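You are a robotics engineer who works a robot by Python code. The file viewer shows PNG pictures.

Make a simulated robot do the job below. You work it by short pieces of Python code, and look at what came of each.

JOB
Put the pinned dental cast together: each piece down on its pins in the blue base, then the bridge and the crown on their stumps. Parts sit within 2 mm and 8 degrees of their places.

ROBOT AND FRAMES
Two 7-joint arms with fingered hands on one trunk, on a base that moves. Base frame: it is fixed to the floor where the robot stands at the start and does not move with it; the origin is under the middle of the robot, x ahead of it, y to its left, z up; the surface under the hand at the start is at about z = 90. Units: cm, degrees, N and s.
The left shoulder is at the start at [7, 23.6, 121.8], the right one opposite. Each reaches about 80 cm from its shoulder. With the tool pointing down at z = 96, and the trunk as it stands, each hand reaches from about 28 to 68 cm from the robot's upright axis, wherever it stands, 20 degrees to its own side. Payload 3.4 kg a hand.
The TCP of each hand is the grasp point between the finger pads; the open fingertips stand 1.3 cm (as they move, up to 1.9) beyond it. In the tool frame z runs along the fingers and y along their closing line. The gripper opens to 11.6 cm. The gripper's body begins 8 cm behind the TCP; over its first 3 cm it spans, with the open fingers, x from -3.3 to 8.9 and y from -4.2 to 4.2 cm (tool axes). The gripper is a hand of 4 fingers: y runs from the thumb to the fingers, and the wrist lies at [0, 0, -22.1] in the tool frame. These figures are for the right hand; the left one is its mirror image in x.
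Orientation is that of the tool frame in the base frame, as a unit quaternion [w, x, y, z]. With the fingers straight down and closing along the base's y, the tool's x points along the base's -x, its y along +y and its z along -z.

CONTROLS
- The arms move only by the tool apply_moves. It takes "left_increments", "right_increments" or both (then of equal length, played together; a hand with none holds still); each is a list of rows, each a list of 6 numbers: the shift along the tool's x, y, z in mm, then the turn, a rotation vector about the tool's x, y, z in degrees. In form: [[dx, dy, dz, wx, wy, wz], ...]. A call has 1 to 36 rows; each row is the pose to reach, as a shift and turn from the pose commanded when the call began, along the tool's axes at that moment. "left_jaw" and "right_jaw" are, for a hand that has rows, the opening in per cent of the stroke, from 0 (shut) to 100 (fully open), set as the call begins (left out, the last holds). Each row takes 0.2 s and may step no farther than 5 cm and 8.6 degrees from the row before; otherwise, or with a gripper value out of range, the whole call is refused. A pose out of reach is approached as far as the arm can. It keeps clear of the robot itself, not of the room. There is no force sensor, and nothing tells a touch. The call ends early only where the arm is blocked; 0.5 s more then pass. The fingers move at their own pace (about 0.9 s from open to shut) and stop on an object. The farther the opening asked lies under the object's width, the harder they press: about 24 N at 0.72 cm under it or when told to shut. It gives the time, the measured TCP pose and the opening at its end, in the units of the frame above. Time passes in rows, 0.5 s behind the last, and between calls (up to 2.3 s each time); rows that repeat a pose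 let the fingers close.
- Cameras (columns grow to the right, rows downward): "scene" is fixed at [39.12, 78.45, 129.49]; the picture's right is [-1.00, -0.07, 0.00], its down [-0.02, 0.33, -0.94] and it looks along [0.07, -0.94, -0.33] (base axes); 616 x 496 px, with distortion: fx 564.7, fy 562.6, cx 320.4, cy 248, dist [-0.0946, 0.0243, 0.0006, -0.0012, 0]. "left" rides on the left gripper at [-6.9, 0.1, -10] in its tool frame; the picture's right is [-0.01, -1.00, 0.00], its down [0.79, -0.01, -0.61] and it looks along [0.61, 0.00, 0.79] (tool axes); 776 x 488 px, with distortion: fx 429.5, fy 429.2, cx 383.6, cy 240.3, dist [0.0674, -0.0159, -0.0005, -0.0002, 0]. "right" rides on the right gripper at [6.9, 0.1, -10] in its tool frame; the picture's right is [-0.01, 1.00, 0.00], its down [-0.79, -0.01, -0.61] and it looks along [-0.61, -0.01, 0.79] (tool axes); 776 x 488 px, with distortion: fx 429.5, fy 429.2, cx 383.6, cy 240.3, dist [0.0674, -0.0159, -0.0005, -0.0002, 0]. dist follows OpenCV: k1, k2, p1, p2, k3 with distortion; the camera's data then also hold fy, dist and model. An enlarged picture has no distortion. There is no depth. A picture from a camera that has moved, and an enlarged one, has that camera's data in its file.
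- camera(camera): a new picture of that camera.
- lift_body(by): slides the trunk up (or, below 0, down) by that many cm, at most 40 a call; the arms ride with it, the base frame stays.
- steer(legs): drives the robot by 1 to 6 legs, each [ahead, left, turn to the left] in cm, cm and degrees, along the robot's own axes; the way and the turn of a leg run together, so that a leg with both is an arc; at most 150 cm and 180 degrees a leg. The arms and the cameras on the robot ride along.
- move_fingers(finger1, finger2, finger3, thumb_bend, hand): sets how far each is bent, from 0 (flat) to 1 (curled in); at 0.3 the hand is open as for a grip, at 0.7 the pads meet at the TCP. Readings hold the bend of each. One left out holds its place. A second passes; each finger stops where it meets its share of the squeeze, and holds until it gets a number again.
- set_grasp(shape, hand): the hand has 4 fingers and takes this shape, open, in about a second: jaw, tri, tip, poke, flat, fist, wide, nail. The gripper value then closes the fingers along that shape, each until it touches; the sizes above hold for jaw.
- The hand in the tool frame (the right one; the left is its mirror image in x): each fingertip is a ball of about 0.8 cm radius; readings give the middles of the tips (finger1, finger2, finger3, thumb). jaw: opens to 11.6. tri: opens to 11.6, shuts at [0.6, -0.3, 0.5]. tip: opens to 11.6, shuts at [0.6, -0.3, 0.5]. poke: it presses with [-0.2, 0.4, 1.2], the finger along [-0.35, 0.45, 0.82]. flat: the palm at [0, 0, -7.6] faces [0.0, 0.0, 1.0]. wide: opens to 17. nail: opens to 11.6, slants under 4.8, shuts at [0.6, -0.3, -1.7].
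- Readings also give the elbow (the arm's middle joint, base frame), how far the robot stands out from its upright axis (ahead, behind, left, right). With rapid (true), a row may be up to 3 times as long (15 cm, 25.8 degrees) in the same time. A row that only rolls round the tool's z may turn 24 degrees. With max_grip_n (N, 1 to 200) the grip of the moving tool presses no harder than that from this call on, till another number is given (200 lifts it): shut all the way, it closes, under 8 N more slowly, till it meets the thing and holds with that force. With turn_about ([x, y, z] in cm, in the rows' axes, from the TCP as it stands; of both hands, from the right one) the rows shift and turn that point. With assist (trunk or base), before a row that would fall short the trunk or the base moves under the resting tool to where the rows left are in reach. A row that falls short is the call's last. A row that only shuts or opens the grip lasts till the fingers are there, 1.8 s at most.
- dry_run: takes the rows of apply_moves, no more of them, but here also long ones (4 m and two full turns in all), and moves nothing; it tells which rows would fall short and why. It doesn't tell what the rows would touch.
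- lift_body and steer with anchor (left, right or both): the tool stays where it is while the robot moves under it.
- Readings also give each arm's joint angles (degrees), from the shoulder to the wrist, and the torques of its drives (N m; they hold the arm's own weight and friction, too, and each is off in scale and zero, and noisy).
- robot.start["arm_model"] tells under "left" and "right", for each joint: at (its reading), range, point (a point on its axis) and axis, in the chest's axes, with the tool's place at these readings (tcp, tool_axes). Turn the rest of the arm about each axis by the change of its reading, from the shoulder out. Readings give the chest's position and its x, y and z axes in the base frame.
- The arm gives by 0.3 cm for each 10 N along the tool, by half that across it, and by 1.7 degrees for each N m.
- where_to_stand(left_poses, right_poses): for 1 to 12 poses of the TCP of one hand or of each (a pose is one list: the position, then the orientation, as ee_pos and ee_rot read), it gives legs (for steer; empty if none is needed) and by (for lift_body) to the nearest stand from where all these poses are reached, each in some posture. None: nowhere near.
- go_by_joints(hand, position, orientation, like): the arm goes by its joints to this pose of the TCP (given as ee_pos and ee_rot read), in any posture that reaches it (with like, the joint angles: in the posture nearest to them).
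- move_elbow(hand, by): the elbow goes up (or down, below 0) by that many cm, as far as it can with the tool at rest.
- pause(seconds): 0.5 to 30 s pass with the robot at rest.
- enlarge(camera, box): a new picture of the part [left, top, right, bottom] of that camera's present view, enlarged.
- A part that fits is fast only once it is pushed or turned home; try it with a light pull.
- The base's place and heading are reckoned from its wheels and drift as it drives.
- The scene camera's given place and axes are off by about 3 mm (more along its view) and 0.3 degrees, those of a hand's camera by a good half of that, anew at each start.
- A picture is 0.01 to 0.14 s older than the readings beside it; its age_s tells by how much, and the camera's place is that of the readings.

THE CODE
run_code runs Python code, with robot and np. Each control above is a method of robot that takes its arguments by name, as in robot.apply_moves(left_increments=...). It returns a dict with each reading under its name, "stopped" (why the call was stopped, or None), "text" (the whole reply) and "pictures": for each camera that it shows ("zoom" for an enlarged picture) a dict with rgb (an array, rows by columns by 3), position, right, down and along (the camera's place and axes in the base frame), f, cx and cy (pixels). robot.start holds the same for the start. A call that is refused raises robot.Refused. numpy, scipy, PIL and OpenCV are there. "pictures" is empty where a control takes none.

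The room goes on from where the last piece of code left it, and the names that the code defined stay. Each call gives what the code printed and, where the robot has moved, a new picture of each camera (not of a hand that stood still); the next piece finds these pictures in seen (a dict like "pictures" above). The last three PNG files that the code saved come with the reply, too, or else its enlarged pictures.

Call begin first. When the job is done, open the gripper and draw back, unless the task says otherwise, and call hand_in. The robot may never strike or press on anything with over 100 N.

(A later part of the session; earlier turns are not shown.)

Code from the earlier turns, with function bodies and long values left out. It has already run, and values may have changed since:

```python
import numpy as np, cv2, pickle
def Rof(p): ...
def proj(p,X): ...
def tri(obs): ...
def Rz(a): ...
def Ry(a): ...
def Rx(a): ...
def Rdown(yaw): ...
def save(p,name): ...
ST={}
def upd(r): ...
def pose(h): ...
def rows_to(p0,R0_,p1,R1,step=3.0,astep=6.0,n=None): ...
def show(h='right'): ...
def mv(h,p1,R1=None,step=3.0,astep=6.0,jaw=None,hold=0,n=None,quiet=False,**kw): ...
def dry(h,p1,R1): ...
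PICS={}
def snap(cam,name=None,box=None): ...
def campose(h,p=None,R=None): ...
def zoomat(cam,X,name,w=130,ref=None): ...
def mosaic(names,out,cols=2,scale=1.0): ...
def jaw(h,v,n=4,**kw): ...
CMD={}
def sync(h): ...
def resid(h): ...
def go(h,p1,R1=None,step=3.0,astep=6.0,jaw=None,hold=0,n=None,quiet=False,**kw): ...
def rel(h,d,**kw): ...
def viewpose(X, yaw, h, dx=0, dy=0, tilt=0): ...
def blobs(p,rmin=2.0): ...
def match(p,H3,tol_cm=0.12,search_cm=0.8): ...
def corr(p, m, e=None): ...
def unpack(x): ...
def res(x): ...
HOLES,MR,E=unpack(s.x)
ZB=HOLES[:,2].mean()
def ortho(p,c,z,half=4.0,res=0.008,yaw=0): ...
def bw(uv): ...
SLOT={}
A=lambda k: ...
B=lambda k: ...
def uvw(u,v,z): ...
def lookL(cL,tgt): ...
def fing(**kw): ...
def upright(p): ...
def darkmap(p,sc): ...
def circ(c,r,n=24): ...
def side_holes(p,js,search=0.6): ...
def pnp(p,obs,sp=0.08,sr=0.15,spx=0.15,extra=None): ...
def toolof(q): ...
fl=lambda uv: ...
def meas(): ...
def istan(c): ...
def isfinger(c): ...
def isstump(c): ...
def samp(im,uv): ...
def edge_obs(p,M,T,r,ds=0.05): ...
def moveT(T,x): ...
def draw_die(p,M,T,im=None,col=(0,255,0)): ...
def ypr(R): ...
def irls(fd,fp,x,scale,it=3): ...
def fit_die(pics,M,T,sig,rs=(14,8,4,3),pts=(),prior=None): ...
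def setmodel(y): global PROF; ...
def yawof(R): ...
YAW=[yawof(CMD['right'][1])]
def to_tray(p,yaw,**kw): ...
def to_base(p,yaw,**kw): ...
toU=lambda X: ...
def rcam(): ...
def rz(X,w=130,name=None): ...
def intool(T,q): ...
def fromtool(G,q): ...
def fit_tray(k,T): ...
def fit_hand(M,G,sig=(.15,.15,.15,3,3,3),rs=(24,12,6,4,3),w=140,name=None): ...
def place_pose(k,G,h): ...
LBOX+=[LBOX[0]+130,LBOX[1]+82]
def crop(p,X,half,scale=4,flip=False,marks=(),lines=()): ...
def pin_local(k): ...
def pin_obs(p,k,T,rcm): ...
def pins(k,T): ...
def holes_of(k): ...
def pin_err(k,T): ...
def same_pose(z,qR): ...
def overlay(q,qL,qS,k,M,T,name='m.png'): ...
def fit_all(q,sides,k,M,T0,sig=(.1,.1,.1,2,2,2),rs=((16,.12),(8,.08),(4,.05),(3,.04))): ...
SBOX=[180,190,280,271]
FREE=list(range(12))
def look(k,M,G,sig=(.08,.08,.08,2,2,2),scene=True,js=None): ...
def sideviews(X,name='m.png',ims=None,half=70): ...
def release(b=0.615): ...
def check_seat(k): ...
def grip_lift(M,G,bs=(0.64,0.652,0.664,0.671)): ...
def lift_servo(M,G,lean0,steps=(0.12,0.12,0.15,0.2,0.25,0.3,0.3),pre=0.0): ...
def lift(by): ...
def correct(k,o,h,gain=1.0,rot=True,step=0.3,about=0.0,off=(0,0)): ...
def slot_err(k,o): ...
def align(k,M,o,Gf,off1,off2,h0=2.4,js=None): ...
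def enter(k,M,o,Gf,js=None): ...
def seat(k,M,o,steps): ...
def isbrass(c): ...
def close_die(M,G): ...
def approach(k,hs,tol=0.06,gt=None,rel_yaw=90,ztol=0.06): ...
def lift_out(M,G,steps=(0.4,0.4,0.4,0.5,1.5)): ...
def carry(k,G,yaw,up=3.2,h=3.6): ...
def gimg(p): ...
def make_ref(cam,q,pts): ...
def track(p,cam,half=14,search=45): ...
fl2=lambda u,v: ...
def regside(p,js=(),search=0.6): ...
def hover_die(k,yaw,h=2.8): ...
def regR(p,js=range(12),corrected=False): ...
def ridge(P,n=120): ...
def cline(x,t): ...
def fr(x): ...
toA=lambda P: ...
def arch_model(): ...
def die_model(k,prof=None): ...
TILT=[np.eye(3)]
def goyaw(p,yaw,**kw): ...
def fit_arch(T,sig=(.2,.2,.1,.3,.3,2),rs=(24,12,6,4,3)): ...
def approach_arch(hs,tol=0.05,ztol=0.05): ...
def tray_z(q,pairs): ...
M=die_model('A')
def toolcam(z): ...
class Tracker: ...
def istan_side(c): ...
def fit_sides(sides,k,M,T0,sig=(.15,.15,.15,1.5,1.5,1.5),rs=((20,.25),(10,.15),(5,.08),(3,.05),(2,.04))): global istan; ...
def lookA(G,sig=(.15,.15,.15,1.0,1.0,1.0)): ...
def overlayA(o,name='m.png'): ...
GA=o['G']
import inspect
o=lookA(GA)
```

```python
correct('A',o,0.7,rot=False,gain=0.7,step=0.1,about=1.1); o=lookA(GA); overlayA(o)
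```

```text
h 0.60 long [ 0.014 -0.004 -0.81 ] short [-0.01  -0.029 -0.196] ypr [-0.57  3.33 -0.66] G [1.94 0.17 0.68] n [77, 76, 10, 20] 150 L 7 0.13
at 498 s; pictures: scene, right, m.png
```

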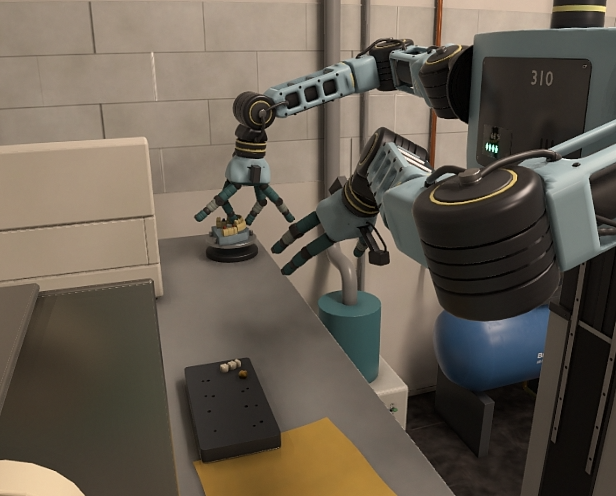

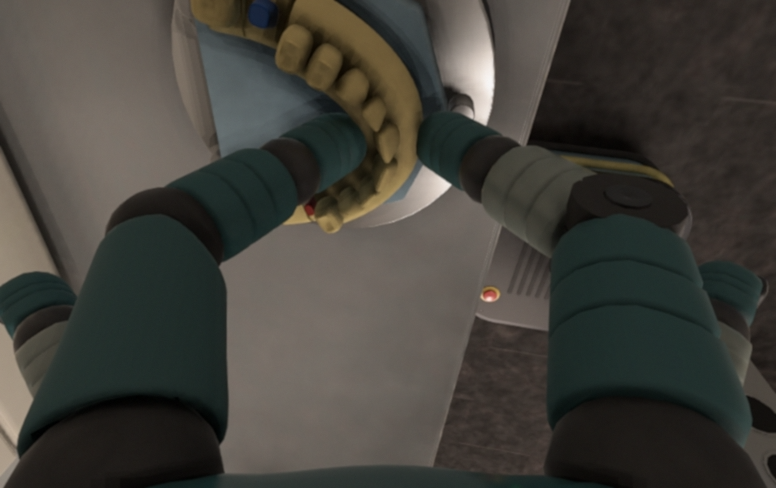

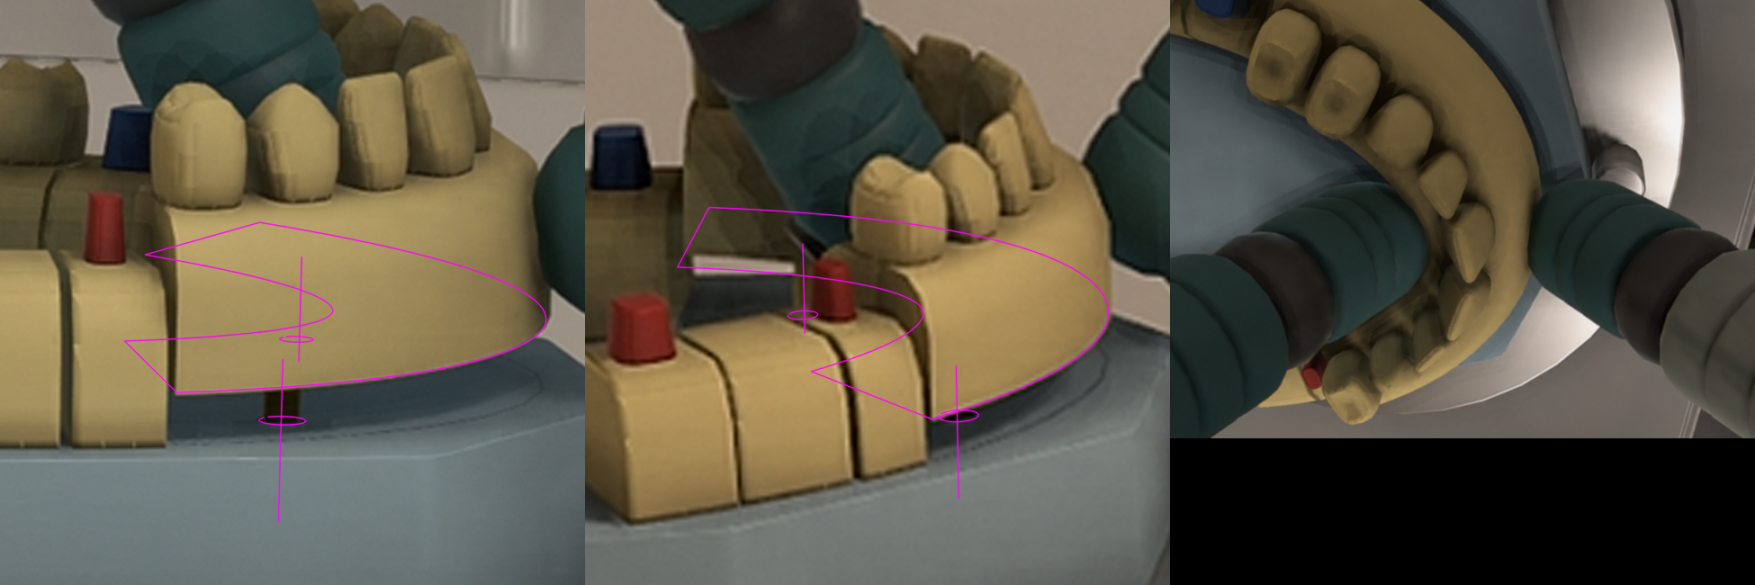

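```python
Xf=np.array([66.3,-30.9,ZB+0.9])
pr=rz(Xf,150)
ps=snap('scene',None,SBOX); 
print(SBOX,LBOX,HOLES)
print(ST['right'].keys() if isinstance(ST,dict) and 'right' in ST else list(ST.keys()))
im1=pr['rgb']; im2=ps['rgb']
from PIL import Image
def gam(im,g=0.6): return (255*(im/255.)**g).astype(np.uint8)
Image.fromarray(np.hstack([gam(np.array(Image.fromarray(im1).resize((int(im1.shape[1]*700/im1.shape[0]),700)))),gam(np.array(Image.fromarray(im2).resize((int(im2.shape[1]*700/im2.shape[0]),700))))])).save('m.png')
```

```text
[180, 190, 280, 271] [np.float64(310.665239511185), np.float64(203.92189701082285), np.float64(440.665239511185), np.float64(285.9218970108228)] [[ 63.971 -28.238  95.211]
 [ 66.111 -31.249  95.211]
 [ 64.549 -26.818  95.211]
 [ 65.029 -27.243  95.211]
 [ 65.164 -26.123  95.211]
 [ 65.666 -26.695  95.211]
 [ 65.96  -25.366  95.211]
 [ 66.511 -26.203  95.211]
 [ 67.797 -31.704  95.211]
 [ 67.599 -30.599  95.211]
 [ 68.835 -31.319  95.211]
 [ 68.562 -30.481  95.211]]
['stopped', 'time', 'left_ee_pos', 'left_ee_rot', 'left_grip_width', 'left_shape', 'left_bend', 'left_fingertips', 'left_joint angles', 'left_joint torques', 'left_elbow', 'right_ee_pos', 'right_ee_rot', 'right_grip_width', 'right_shape', 'right_bend', 'right_fingertips', 'right_joint angles', 'right_joint torques', 'right_elbow', 'trunk travel left (down, up)', 'robot x, y, heading', 'stands out', 'chest position', 'chest axes', 'arm_model', "right joints allow a turn about the tool's z of", "left joints allow a turn about the tool's z of"]
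at 498 s; pictures: m.png
```

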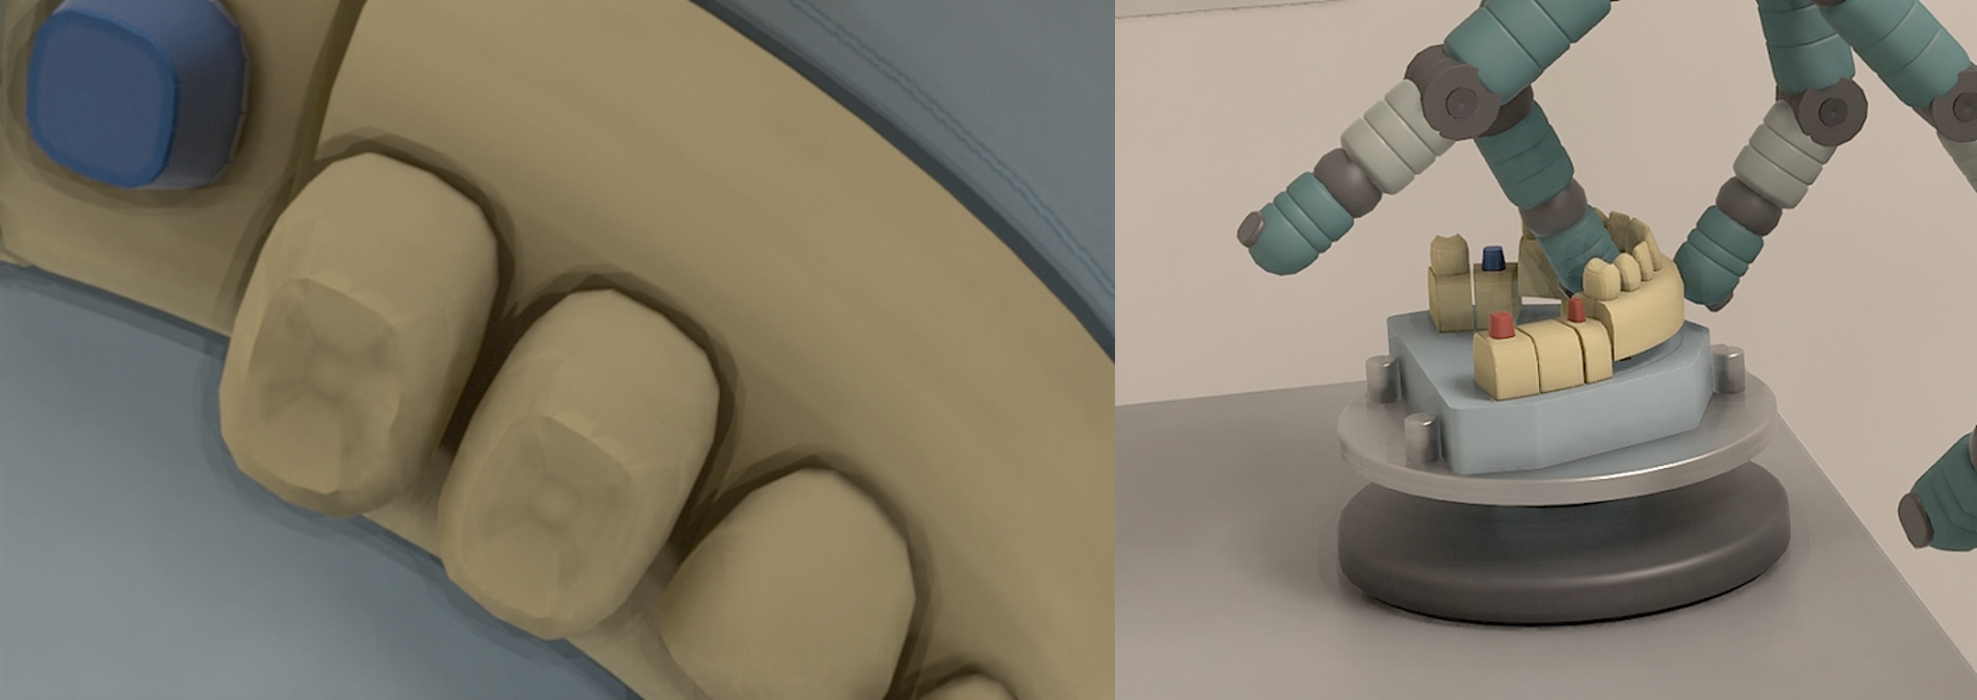

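```python
correct('A',o,0.42,rot=False,gain=0.3,step=0.08,about=1.1); o=lookA(GA); overlayA(o)
```

```text
h 0.55 long [-0.003  0.008 -0.861] short [-0.004 -0.001 -0.228] ypr [-0.22  3.63 -1.81] G [1.92 0.16 0.77] n [77, 79, 6, 20] 157 L 7 0.14
at 499 s; pictures: scene, m.png
```

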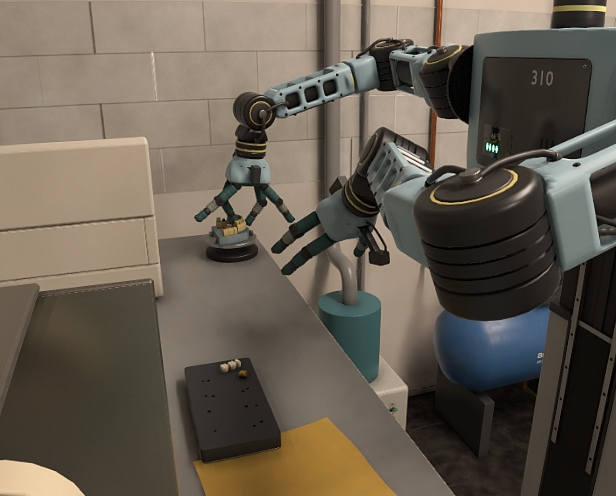

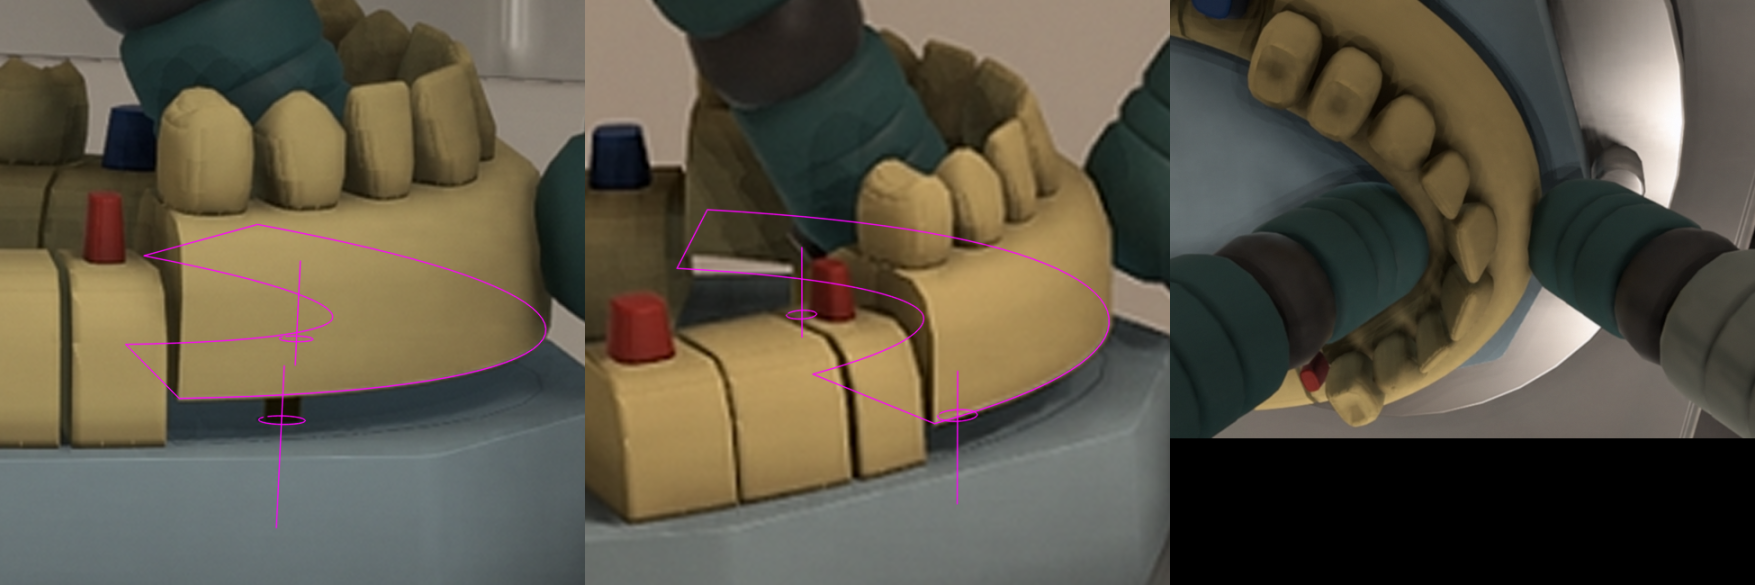

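```python
ps=regside(snap('scene',None,SBOX))
print(type(ps))
pp=ps[0] if isinstance(ps,tuple) else ps
print(pp['rgb'].shape, pp['f'])
Xs=HOLES[1]+np.array([0,0,0.3])
c=proj(pp,Xs); print(c)
c=np.array(c).ravel()
def cut(im,c,h,s):
    x,y=int(round(c[0])),int(round(c[1]))
    return cv2.resize(im[y-h:y+h,x-h:x+h],None,fx=s,fy=s,interpolation=cv2.INTER_CUBIC)
import cv2
a=cut(pp['rgb'],c,36,12)
b=gam(a,0.5).astype(float); b=np.clip((b-70)*2.2,0,255).astype(np.uint8)
Image.fromarray(np.hstack([a,b])).save('m.png')
print(M.keys() if isinstance(M,dict) else type(M))
print(o.keys())
```

```text
<class 'dict'>
(500, 616, 3) 3448.6
[320.156 219.552]
dict_keys(['V', 'F', 'N', 'E', 'k'])
dict_keys(['T', 'G', 'q', 'qL', 'qS', 'e', 'a', 'inf'])
at 499 s; pictures: m.png
```

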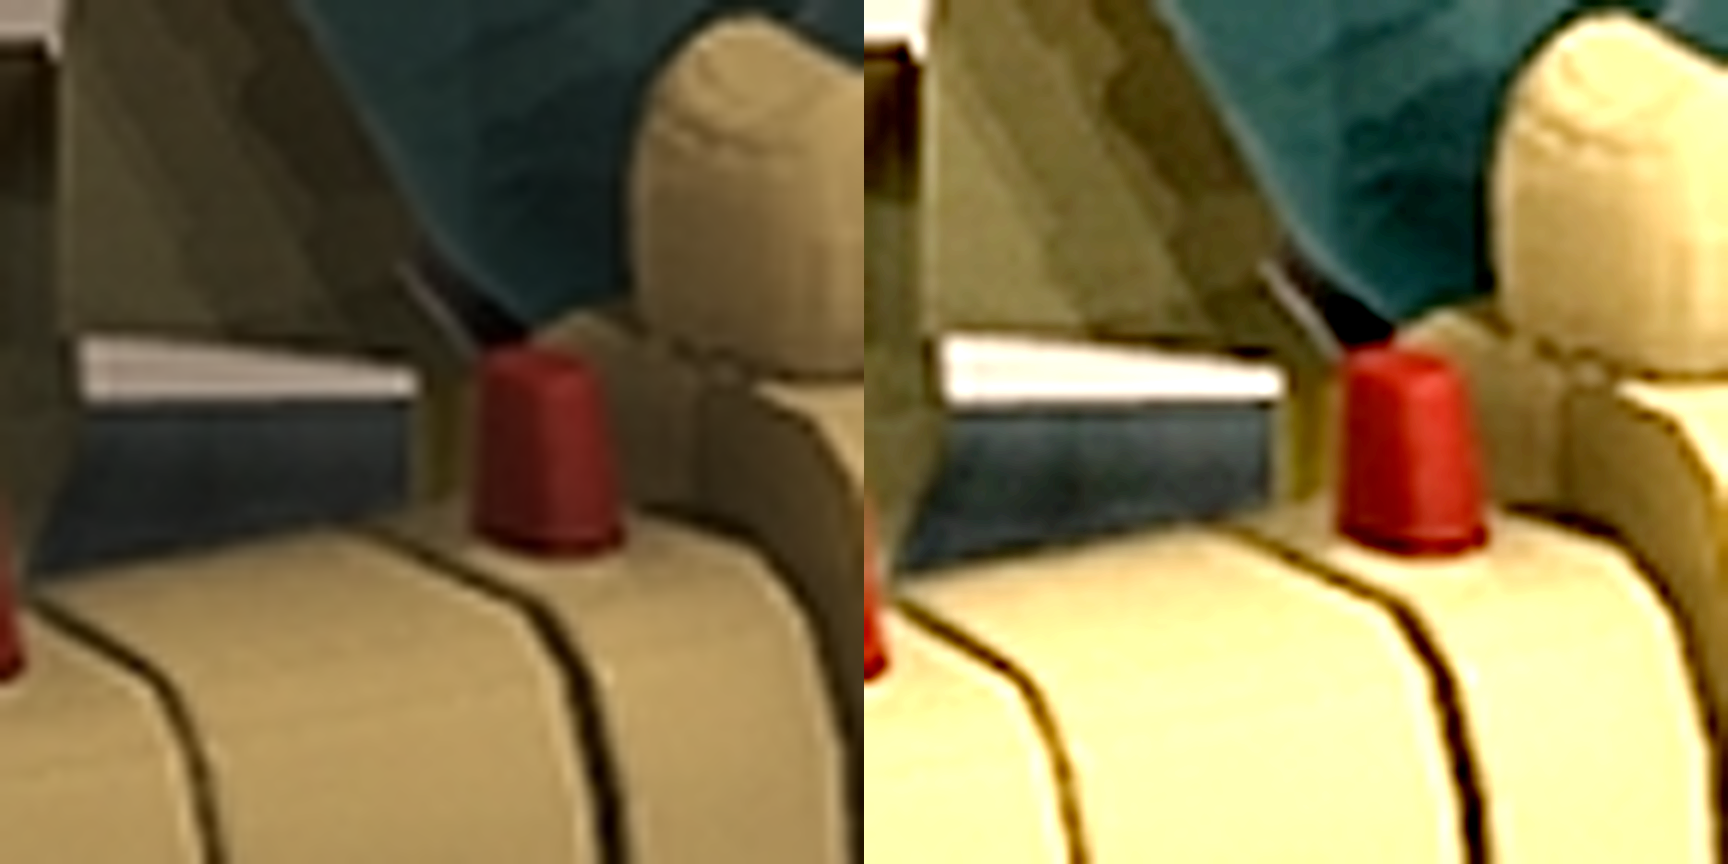

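```python
fing(finger1=0.65,thumb_bend=0.65); print(ST['right_bend'])
o=lookA(GA); overlayA(o)
```

```text
tips [[1.96, 1.6, 0.61], [-1.92, 9.17, -1.13], [-1.92, -9.45, -1.44], [1.92, -1.6, 0.45]] bend [0.65, 0.0, 0.0, 0.65] w 1.67
[0.65, 0.0, 0.0, 0.65]
h 0.72 long [ 0.028  0.016 -0.565] short [-0.055 -0.042 -0.203] ypr [-1.55 -0.59 -1.08] G [2.02 0.1  0.59] n [33, 35] 61 L 7 0.12
at 500 s; pictures: scene, right, m.png
```

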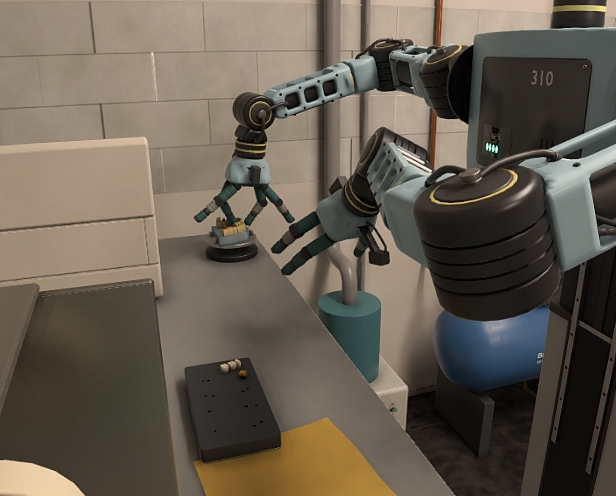

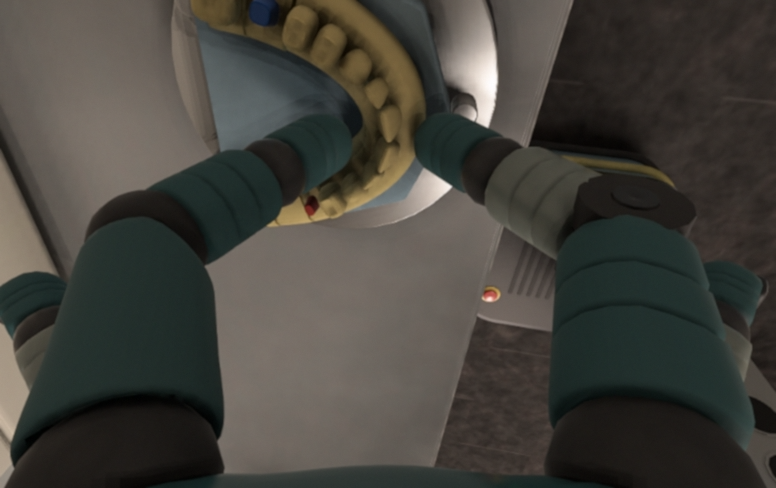

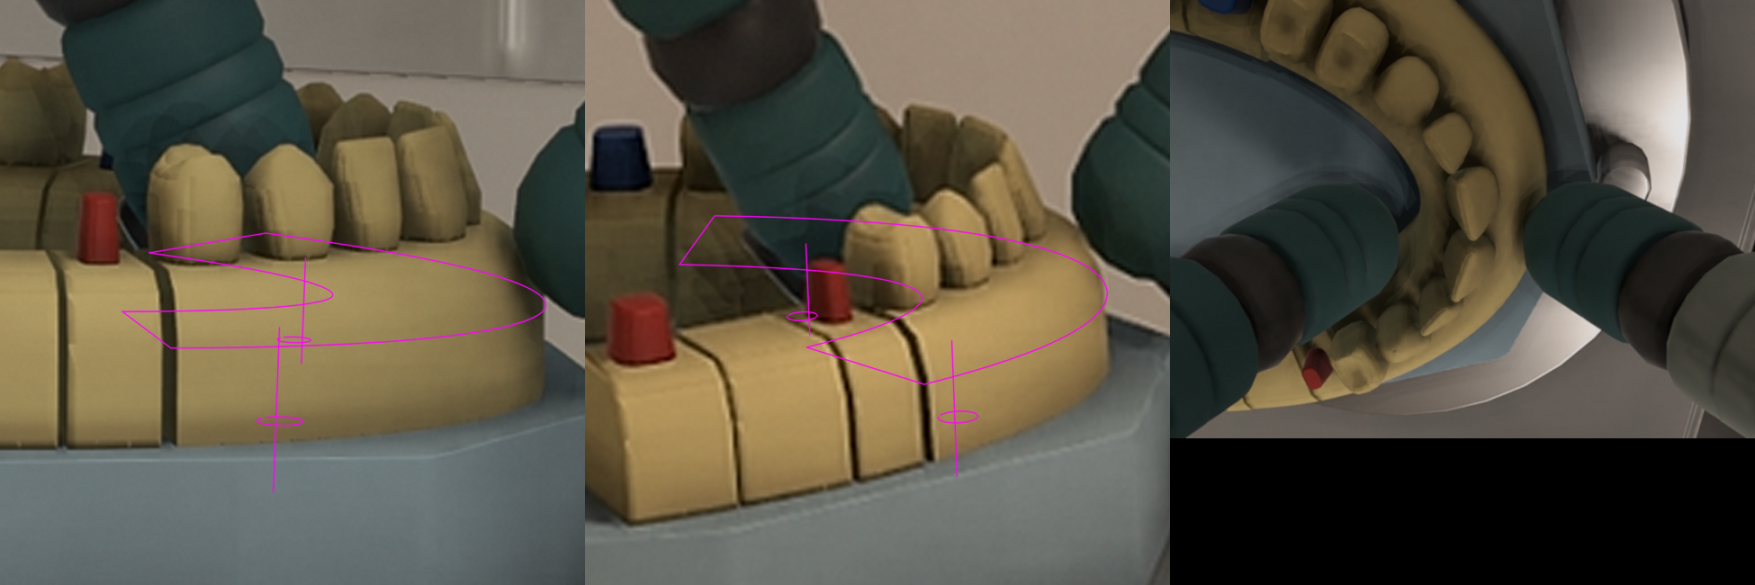

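```python
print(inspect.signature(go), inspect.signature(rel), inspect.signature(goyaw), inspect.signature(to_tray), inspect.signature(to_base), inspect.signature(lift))
fing(finger1=0.625,thumb_bend=0.63)
print(CMD['right'] if isinstance(CMD,dict) else CMD)
print(YAW,TILT)
```

```text
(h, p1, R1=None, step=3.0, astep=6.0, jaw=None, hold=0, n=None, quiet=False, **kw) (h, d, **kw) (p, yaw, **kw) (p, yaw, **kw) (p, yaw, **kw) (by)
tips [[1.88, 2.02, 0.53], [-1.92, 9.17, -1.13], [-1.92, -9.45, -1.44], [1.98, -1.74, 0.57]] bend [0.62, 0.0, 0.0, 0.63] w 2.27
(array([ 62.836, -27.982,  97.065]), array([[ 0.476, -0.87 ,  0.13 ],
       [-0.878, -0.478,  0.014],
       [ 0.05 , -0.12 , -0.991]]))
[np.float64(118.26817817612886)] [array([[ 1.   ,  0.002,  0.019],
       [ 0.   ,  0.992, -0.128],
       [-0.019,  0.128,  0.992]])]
at 501 s; pictures: scene, right
```

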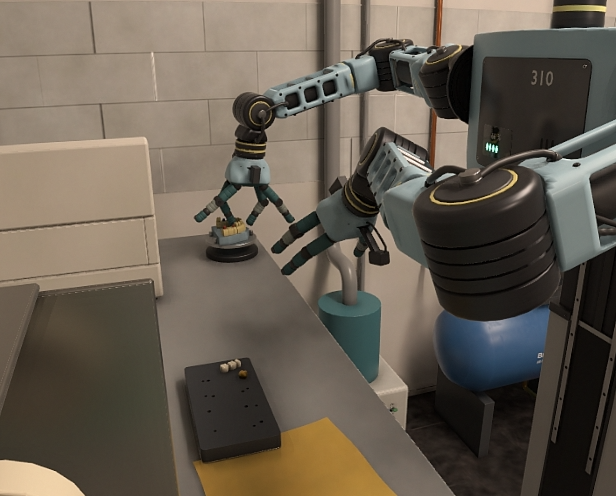

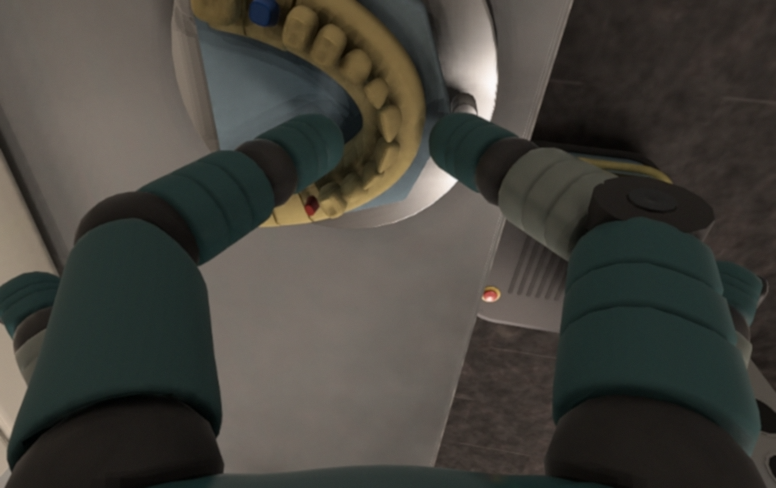

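```python
rel('right',[0,0,2.0],step=0.5)
rel('right',[0,0,4.0],step=1.5)
TILT[0]=np.eye(3)
FREE[:]=[]
pL=regside(snap('left',None,LBOX)); pS=regside(snap('scene',None,SBOX))
a=np.array(Image.fromarray(pL['rgb'][::-1,::-1]).resize((1100,int(1100*pL['rgb'].shape[0]/pL['rgb'].shape[1])),Image.LANCZOS))
b=np.array(Image.fromarray(pS['rgb']).resize((int(a.shape[0]*616/500),a.shape[0]),Image.LANCZOS))
Image.fromarray(np.hstack([a,b])).save('m.png')
```

```text
right cmd [ 62.836 -27.982  99.065] ypr [118.45   2.85  -6.93] res [ 0.06 -0.17  0.28] [ 0.13 -0.18  0.03] w 2.27 J [61.4, 103.1, -72.8, 109.8, -91.2, 70.6, 2.6]
right cmd [ 62.836 -27.982 103.065] ypr [118.45   2.85  -6.93] res [-0.06 -0.12  0.13] [ 0.09 -0.28 -0.13] w 2.27 J [63.5, 104.5, -67.8, 110.5, -88.6, 77.2, 1.9]
at 504 s; pictures: scene, right, m.png
```

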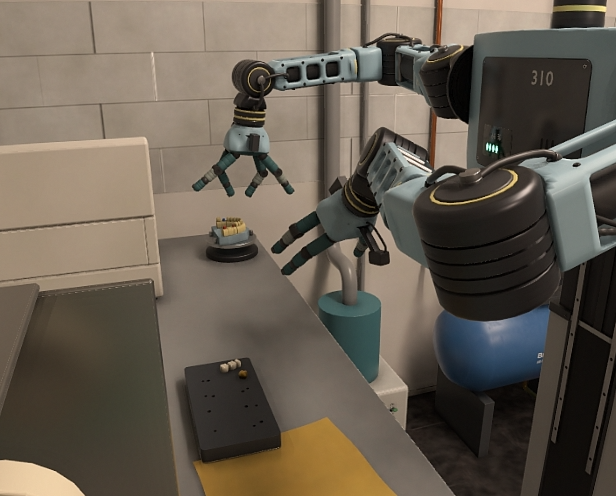

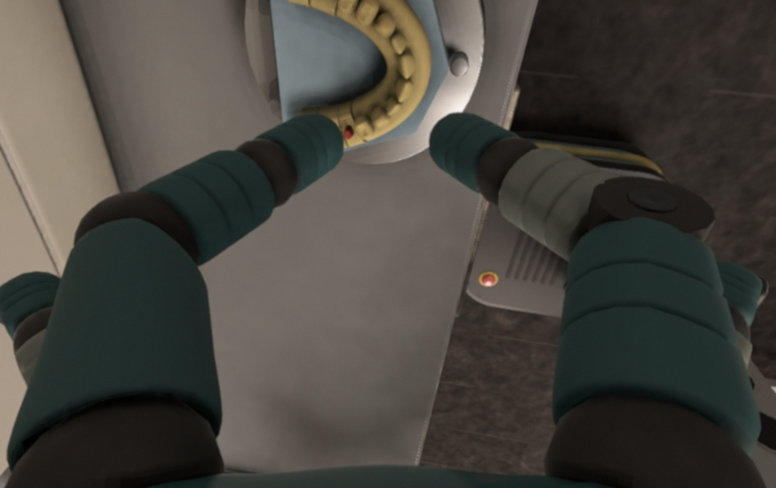

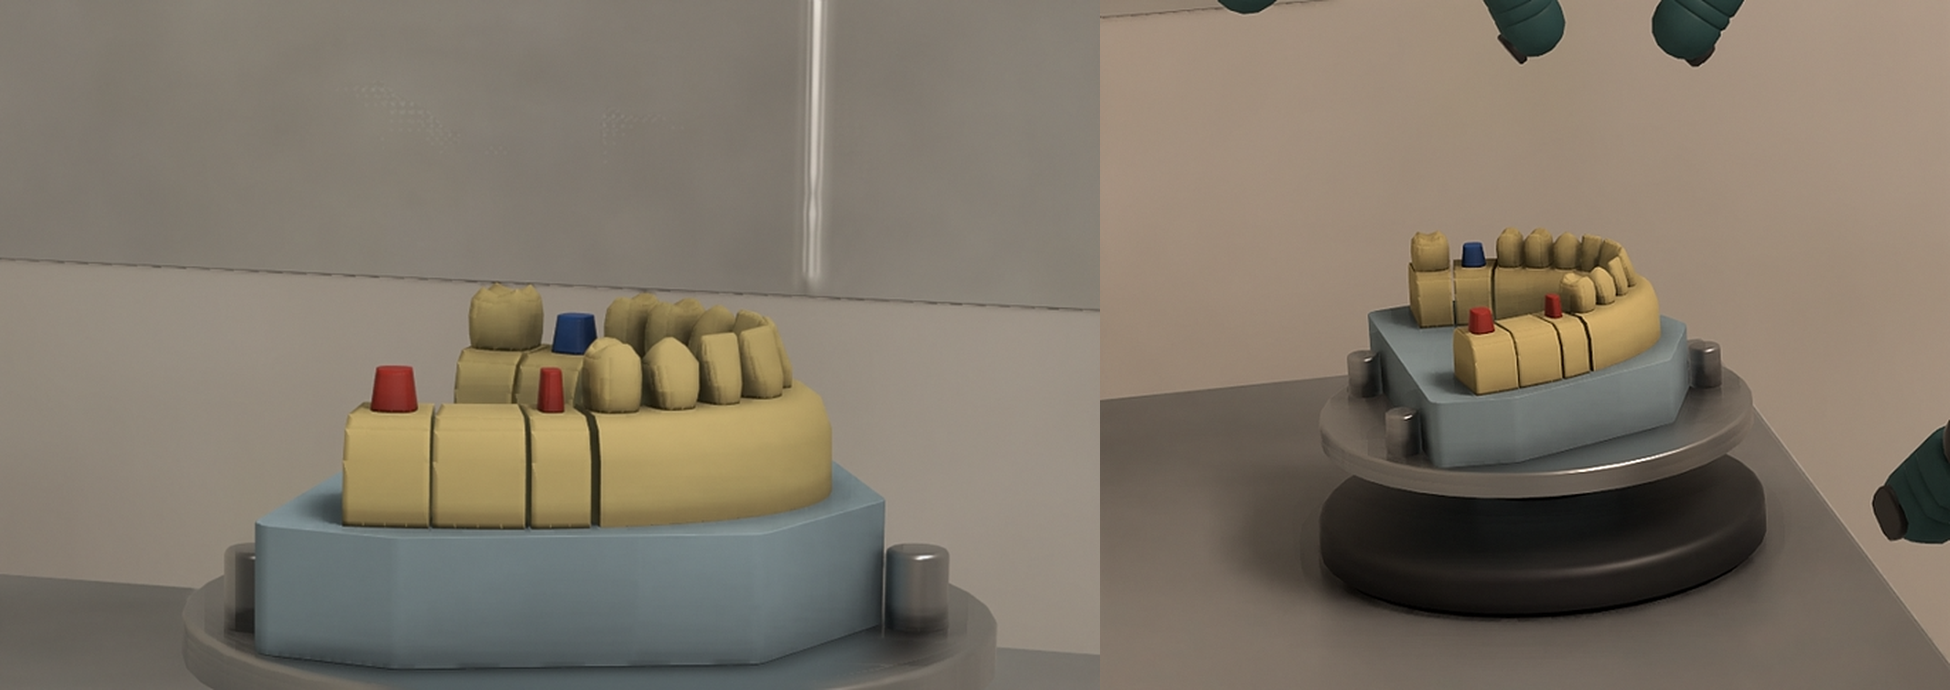

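```python
def viewpos(X,yaw,zt,ang=16):
    R=Rdown(yaw); ex=R[:,0]
    zc=zt+10; d=(zc-X[2])*np.tan(np.radians(ang))
    p=np.array(X,float)+ex*(d-6.9); p[2]=zt
    return p
print(Rdown(0),Rdown(118))
XC=np.array([66.3,-28.6,ZB+1.5])
p=viewpos(XC,118,102.5,20); print(p)
goyaw(p,118)
PICS['cast118']=rz(XC,230)
PICS['cast118r']=rz(np.array([65.5,-26.4,ZB+1.5]),130)
PICS['cast118b']=rz(np.array([67.7,-31.1,ZB+1.5]),130)
Image.fromarray(np.hstack([gam(PICS[n]['rgb'],0.7) for n in ('cast118','cast118r','cast118b')])).save('m.png')
print([ (n,PICS[n]['rgb'].shape) for n in ('cast118','cast118r','cast118b')])
```

```text
[[-1.  0.  0.]
 [ 0.  1.  0.]
 [ 0.  0. -1.]] [[ 0.469 -0.883  0.   ]
 [-0.883 -0.469  0.   ]
 [ 0.     0.    -1.   ]]
[ 65.759 -27.582 102.5  ]
right cmd [ 65.759 -27.582 102.5  ] ypr [118.   0.   0.] res [-0.01 -0.38  0.18] [-0.04  0.16  0.25] w 2.27 J [62.9, 91.9, -64.3, 96.2, -89.3, 88.6, -0.8]
[('cast118', (487, 776, 3)), ('cast118r', (487, 776, 3)), ('cast118b', (487, 776, 3))]
at 505 s; pictures: scene, right
```

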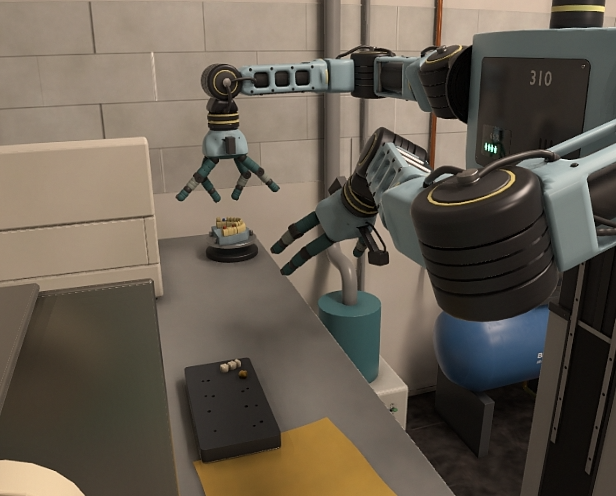

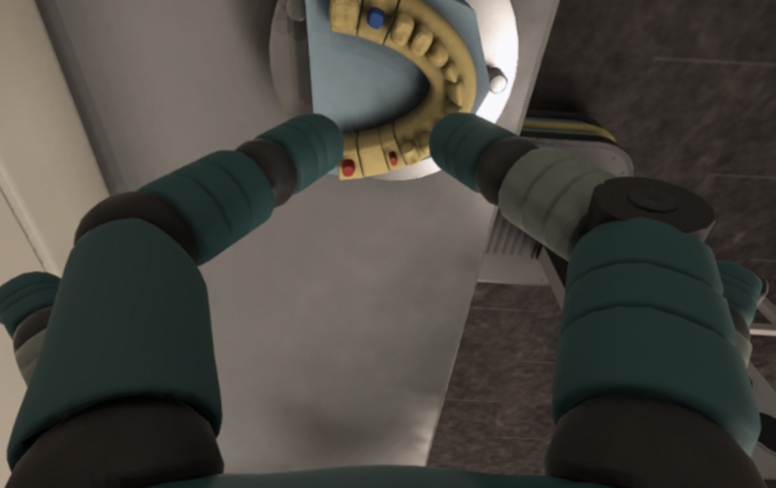

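```python
print(SLOT)
def mark(p,pts,g=0.7,col=(0,255,0)):
    im=gam(p['rgb'],g).copy()
    for X in pts:
        c=np.array(proj(p,np.array(X))).ravel()
        cv2.drawMarker(im,(int(round(c[0])),int(round(c[1]))),col,cv2.MARKER_CROSS,9,1)
    return im
STP={'P5':np.array([64.789,-27.03]),'M7':np.array([66.235,-25.784]),'N6':np.array([67.698,-31.151])}
pts=[list(v)+[ZB+z] for v in STP.values() for z in (1.27,1.82)]
Image.fromarray(np.hstack([mark(PICS[n],pts) for n in ('cast118r','cast118b')])).save('m.png')
```

```text
{'P5': {'c': array([ 64.789, -27.03 ,  95.211]), 'a': np.float64(138.47923366868642), 'sp': np.float64(0.6411990240705383), 'fp': array([[ 0.848,  0.369],
       [ 0.849, -0.381],
       [-0.884, -0.289],
       [-0.885,  0.279]])}, 'M6': {'c': array([ 65.415, -26.409,  95.211]), 'a': np.float64(131.24502971861148), 'sp': np.float64(0.7614221455544178), 'fp': array([[ 0.851,  0.553],
       [ 0.845, -0.583],
       [-0.886, -0.462],
       [-0.892,  0.441]])}, 'M7': {'c': array([ 66.235, -25.784,  95.211]), 'a': np.float64(123.36347531234384), 'sp': np.float64(1.0019976141294724), 'fp': array([[ 0.861,  0.511],
       [ 0.838, -0.552],
       [-0.89 , -0.426],
       [-0.891,  0.413]])}, 'N6': {'c': array([ 67.698, -31.151,  95.211]), 'a': np.float64(-79.83026153674622), 'sp': np.float64(1.1227834353256112), 'fp': array([[ 0.862, -0.552],
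       [ 0.862,  0.562],
       [-0.877,  0.461],
       [-0.886, -0.432]])}, 'N7': {'c': array([ 68.698, -30.9  ,  95.211]), 'a': np.float64(-71.93152042542769), 'sp': np.float64(0.8820694568407729), 'fp': array([[ 0.868, -0.532],
       [ 0.859,  0.548],
       [-0.877,  0.428],
       [-0.881, -0.411]])}, 'A': {'c': array([ 65.041, -29.744,  95.211]), 'a': np.float64(125.40449780686266), 'sp': np.float64(3.6933808228925114), 'fp': array([[ 3.069, -0.746],
       [ 2.981, -0.478],
       [ 2.887, -0.228],
       [ 2.787,  0.006],
       [ 2.683,  0.224],
       [ 2.573,  0.428],
       [ 2.457,  0.618],
       [ 2.337,  0.795],
       [ 2.211,  0.96 ],
       [ 2.08 ,  1.113],
       [ 1.944,  1.254],
       [ 1.803,  1.383],
       [ 1.657,  1.501],
       [ 1.506,  1.608],
       [ 1.35 ,  1.703],
       [ 1.19 ,  1.787],
       [ 1.024,  1.859],
       [ 0.854,  1.919],
       [ 0.679,  1.966],
       [ 0.499,  2.   ],
       [ 0.318,  2.02 ],
       [ 0.138,  2.026],
       [-0.043,  2.018],
       [-0.222,  1.998],
       [-0.401,  1.965],
       [-0.579,  1.92 ],
       [-0.755,  1.863],
       [-0.931,  1.793],
       [-1.106,  1.711],
       [-1.28 ,  1.616],
       [-1.453,  1.508],
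       [-1.625,  1.387],
       [-1.796,  1.252],
       [-1.966,  1.103],
       [-2.135,  0.939],
       [-2.305,  0.76 ],
       [-2.474,  0.564],
       [-2.644,  0.35 ],
       [-2.815,  0.117],
       [-2.988, -0.136],
       [-3.162, -0.411],
       [-1.712, -1.299],
       [-1.567, -1.069],
       [-1.427, -0.864],
       [-1.293, -0.682],
       [-1.165, -0.521],
       [-1.043, -0.379],
       [-0.926, -0.255],
       [-0.814, -0.147],
       [-0.709, -0.055],
       [-0.608,  0.025],
       [-0.513,  0.092],
       [-0.422,  0.148],
       [-0.337,  0.195],
       [-0.256,  0.233],
       [-0.179,  0.263],
       [-0.106,  0.287],
       [-0.038,  0.304],
       [ 0.027,  0.316],
       [ 0.088,  0.323],
       [ 0.145,  0.326],
       [ 0.199,  0.324],
       [ 0.249,  0.318],
       [ 0.299,  0.309],
       [ 0.349,  0.295],
       [ 0.402,  0.277],
       [ 0.457,  0.253],
       [ 0.513,  0.223],
       [ 0.572,  0.188],
       [ 0.632,  0.145],
       [ 0.694,  0.095],
       [ 0.758,  0.036],
       [ 0.823, -0.031],
       [ 0.89 , -0.109],
       [ 0.958, -0.198],
       [ 1.027, -0.3  ],
       [ 1.097, -0.416],
       [ 1.167, -0.547],
       [ 1.238, -0.694],
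       [ 1.308, -0.86 ],
       [ 1.378, -1.045],
       [ 1.446, -1.251]])}}
at 505 s; pictures: m.png
```

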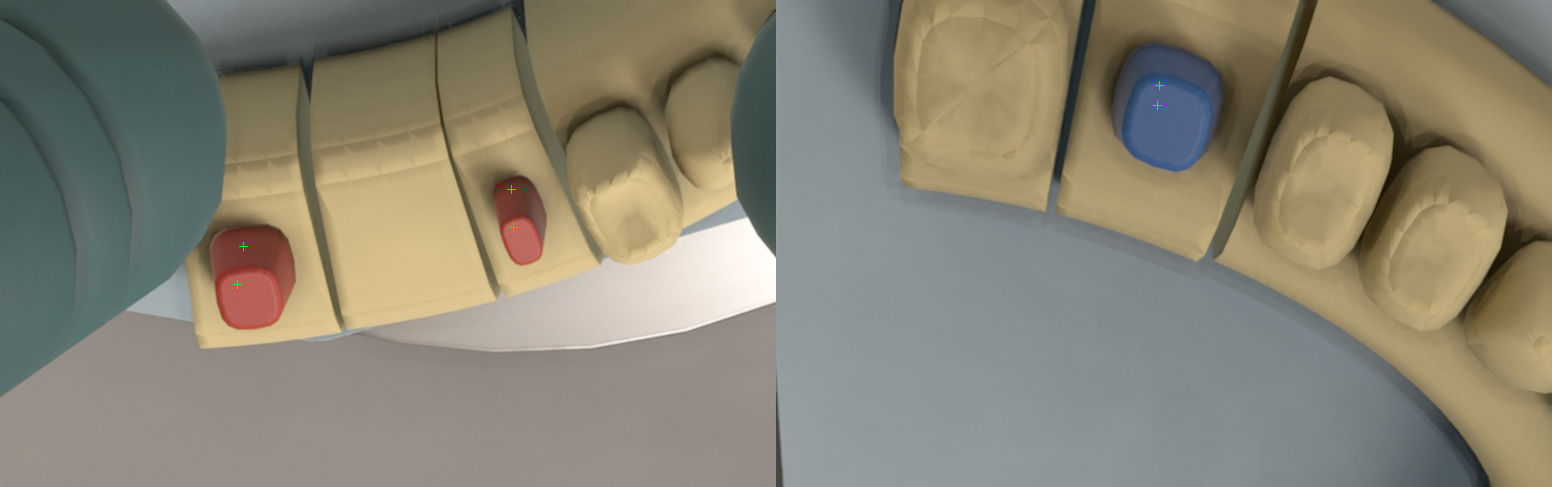

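```python
XB=np.array([54.7,18.3,92.5]); XK=np.array([52.9,20.15,92.5])
XM=(XB+XK)/2
p=viewpos(XM,128,97.5,18); print(p)
rel('right',[0,0,2.5])
to_tray(p+np.array([0,0,6]),128)
goyaw(p,128)
PICS['bk128']=rz(XM,220)
PICS['b128']=rz(XB,130)
PICS['k128']=rz(XK,130)
Image.fromarray(np.hstack([gam(PICS[n]['rgb'],0.8) for n in ('b128','k128')])).save('m.png')
```

```text
[52.553 20.822 97.5  ]
right cmd [ 65.759 -27.582 105.   ] ypr [118.   0.   0.] res [-0.21 -0.12  0.05] [-0.02 -0.26  0.15] w 2.27 J [64.7, 91.7, -61.7, 96.3, -89.1, 92.7, -0.5]
right cmd [ 52.553  20.822 103.5  ] ypr [128.   0.   0.] res [-0.04 -0.16  0.16] [-0.05  0.15  0.05] w 2.27 J [81.0, 18.1, -79.2, 90.0, -98.6, 97.8, 55.3]
right cmd [52.553 20.822 97.5  ] ypr [128.   0.   0.] res [ 0.12 -0.24 -0.01] [0.   0.   0.05] w 2.3 J [75.9, 18.2, -83.5, 88.8, -103.7, 91.7, 54.4]
at 514 s; pictures: scene, right, m.png
```

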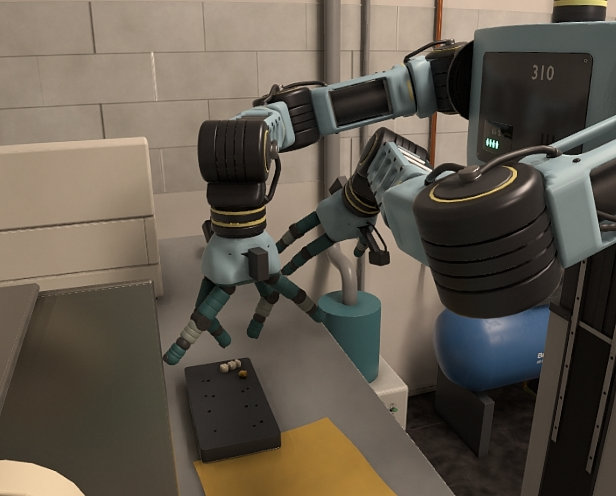

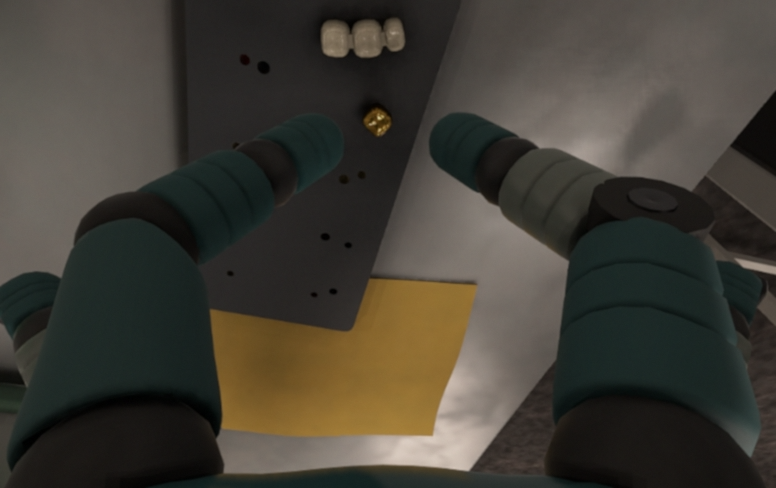

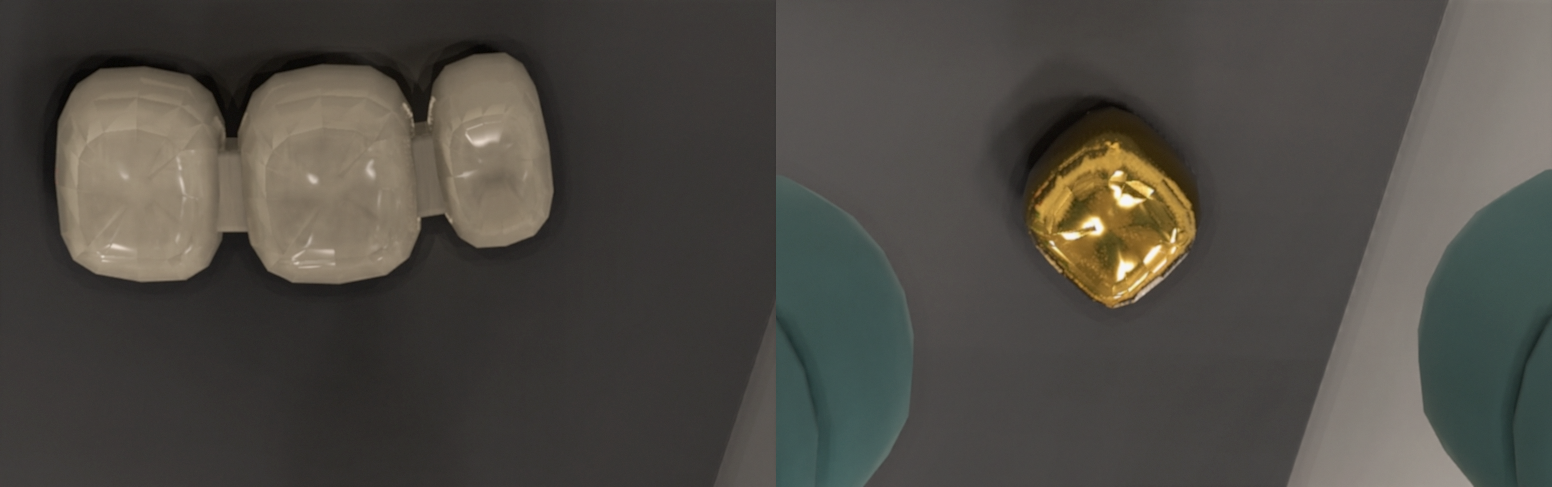

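```python
p=viewpos(XM,128,96.5,52); print(p)
goyaw(p,128)
PICS['b128s']=rz(XB,130)
PICS['k128s']=rz(XK,130)
PICS['bk128s']=rz(XM,260)
ps=snap('scene',None,[182,330,282,411]); PICS['bkS']=ps
Image.fromarray(np.hstack([gam(PICS[n]['rgb'],0.8) for n in ('b128s','k128s')])).save('m.png')
Image.fromarray(gam(cv2.resize(ps['rgb'][130:350,180:460],None,fx=4,fy=4,interpolation=cv2.INTER_CUBIC),0.8)).save('m2.png')
```

```text
[60.584 10.542 96.5  ]
right cmd [60.584 10.542 96.5  ] ypr [128.   0.   0.] res [ 0.15 -0.42  0.15] [0.   0.   0.05] w 2.3 J [74.7, 37.1, -82.1, 92.6, -102.5, 89.1, 39.6]
at 515 s; pictures: scene, right, m.png, m2.png
```

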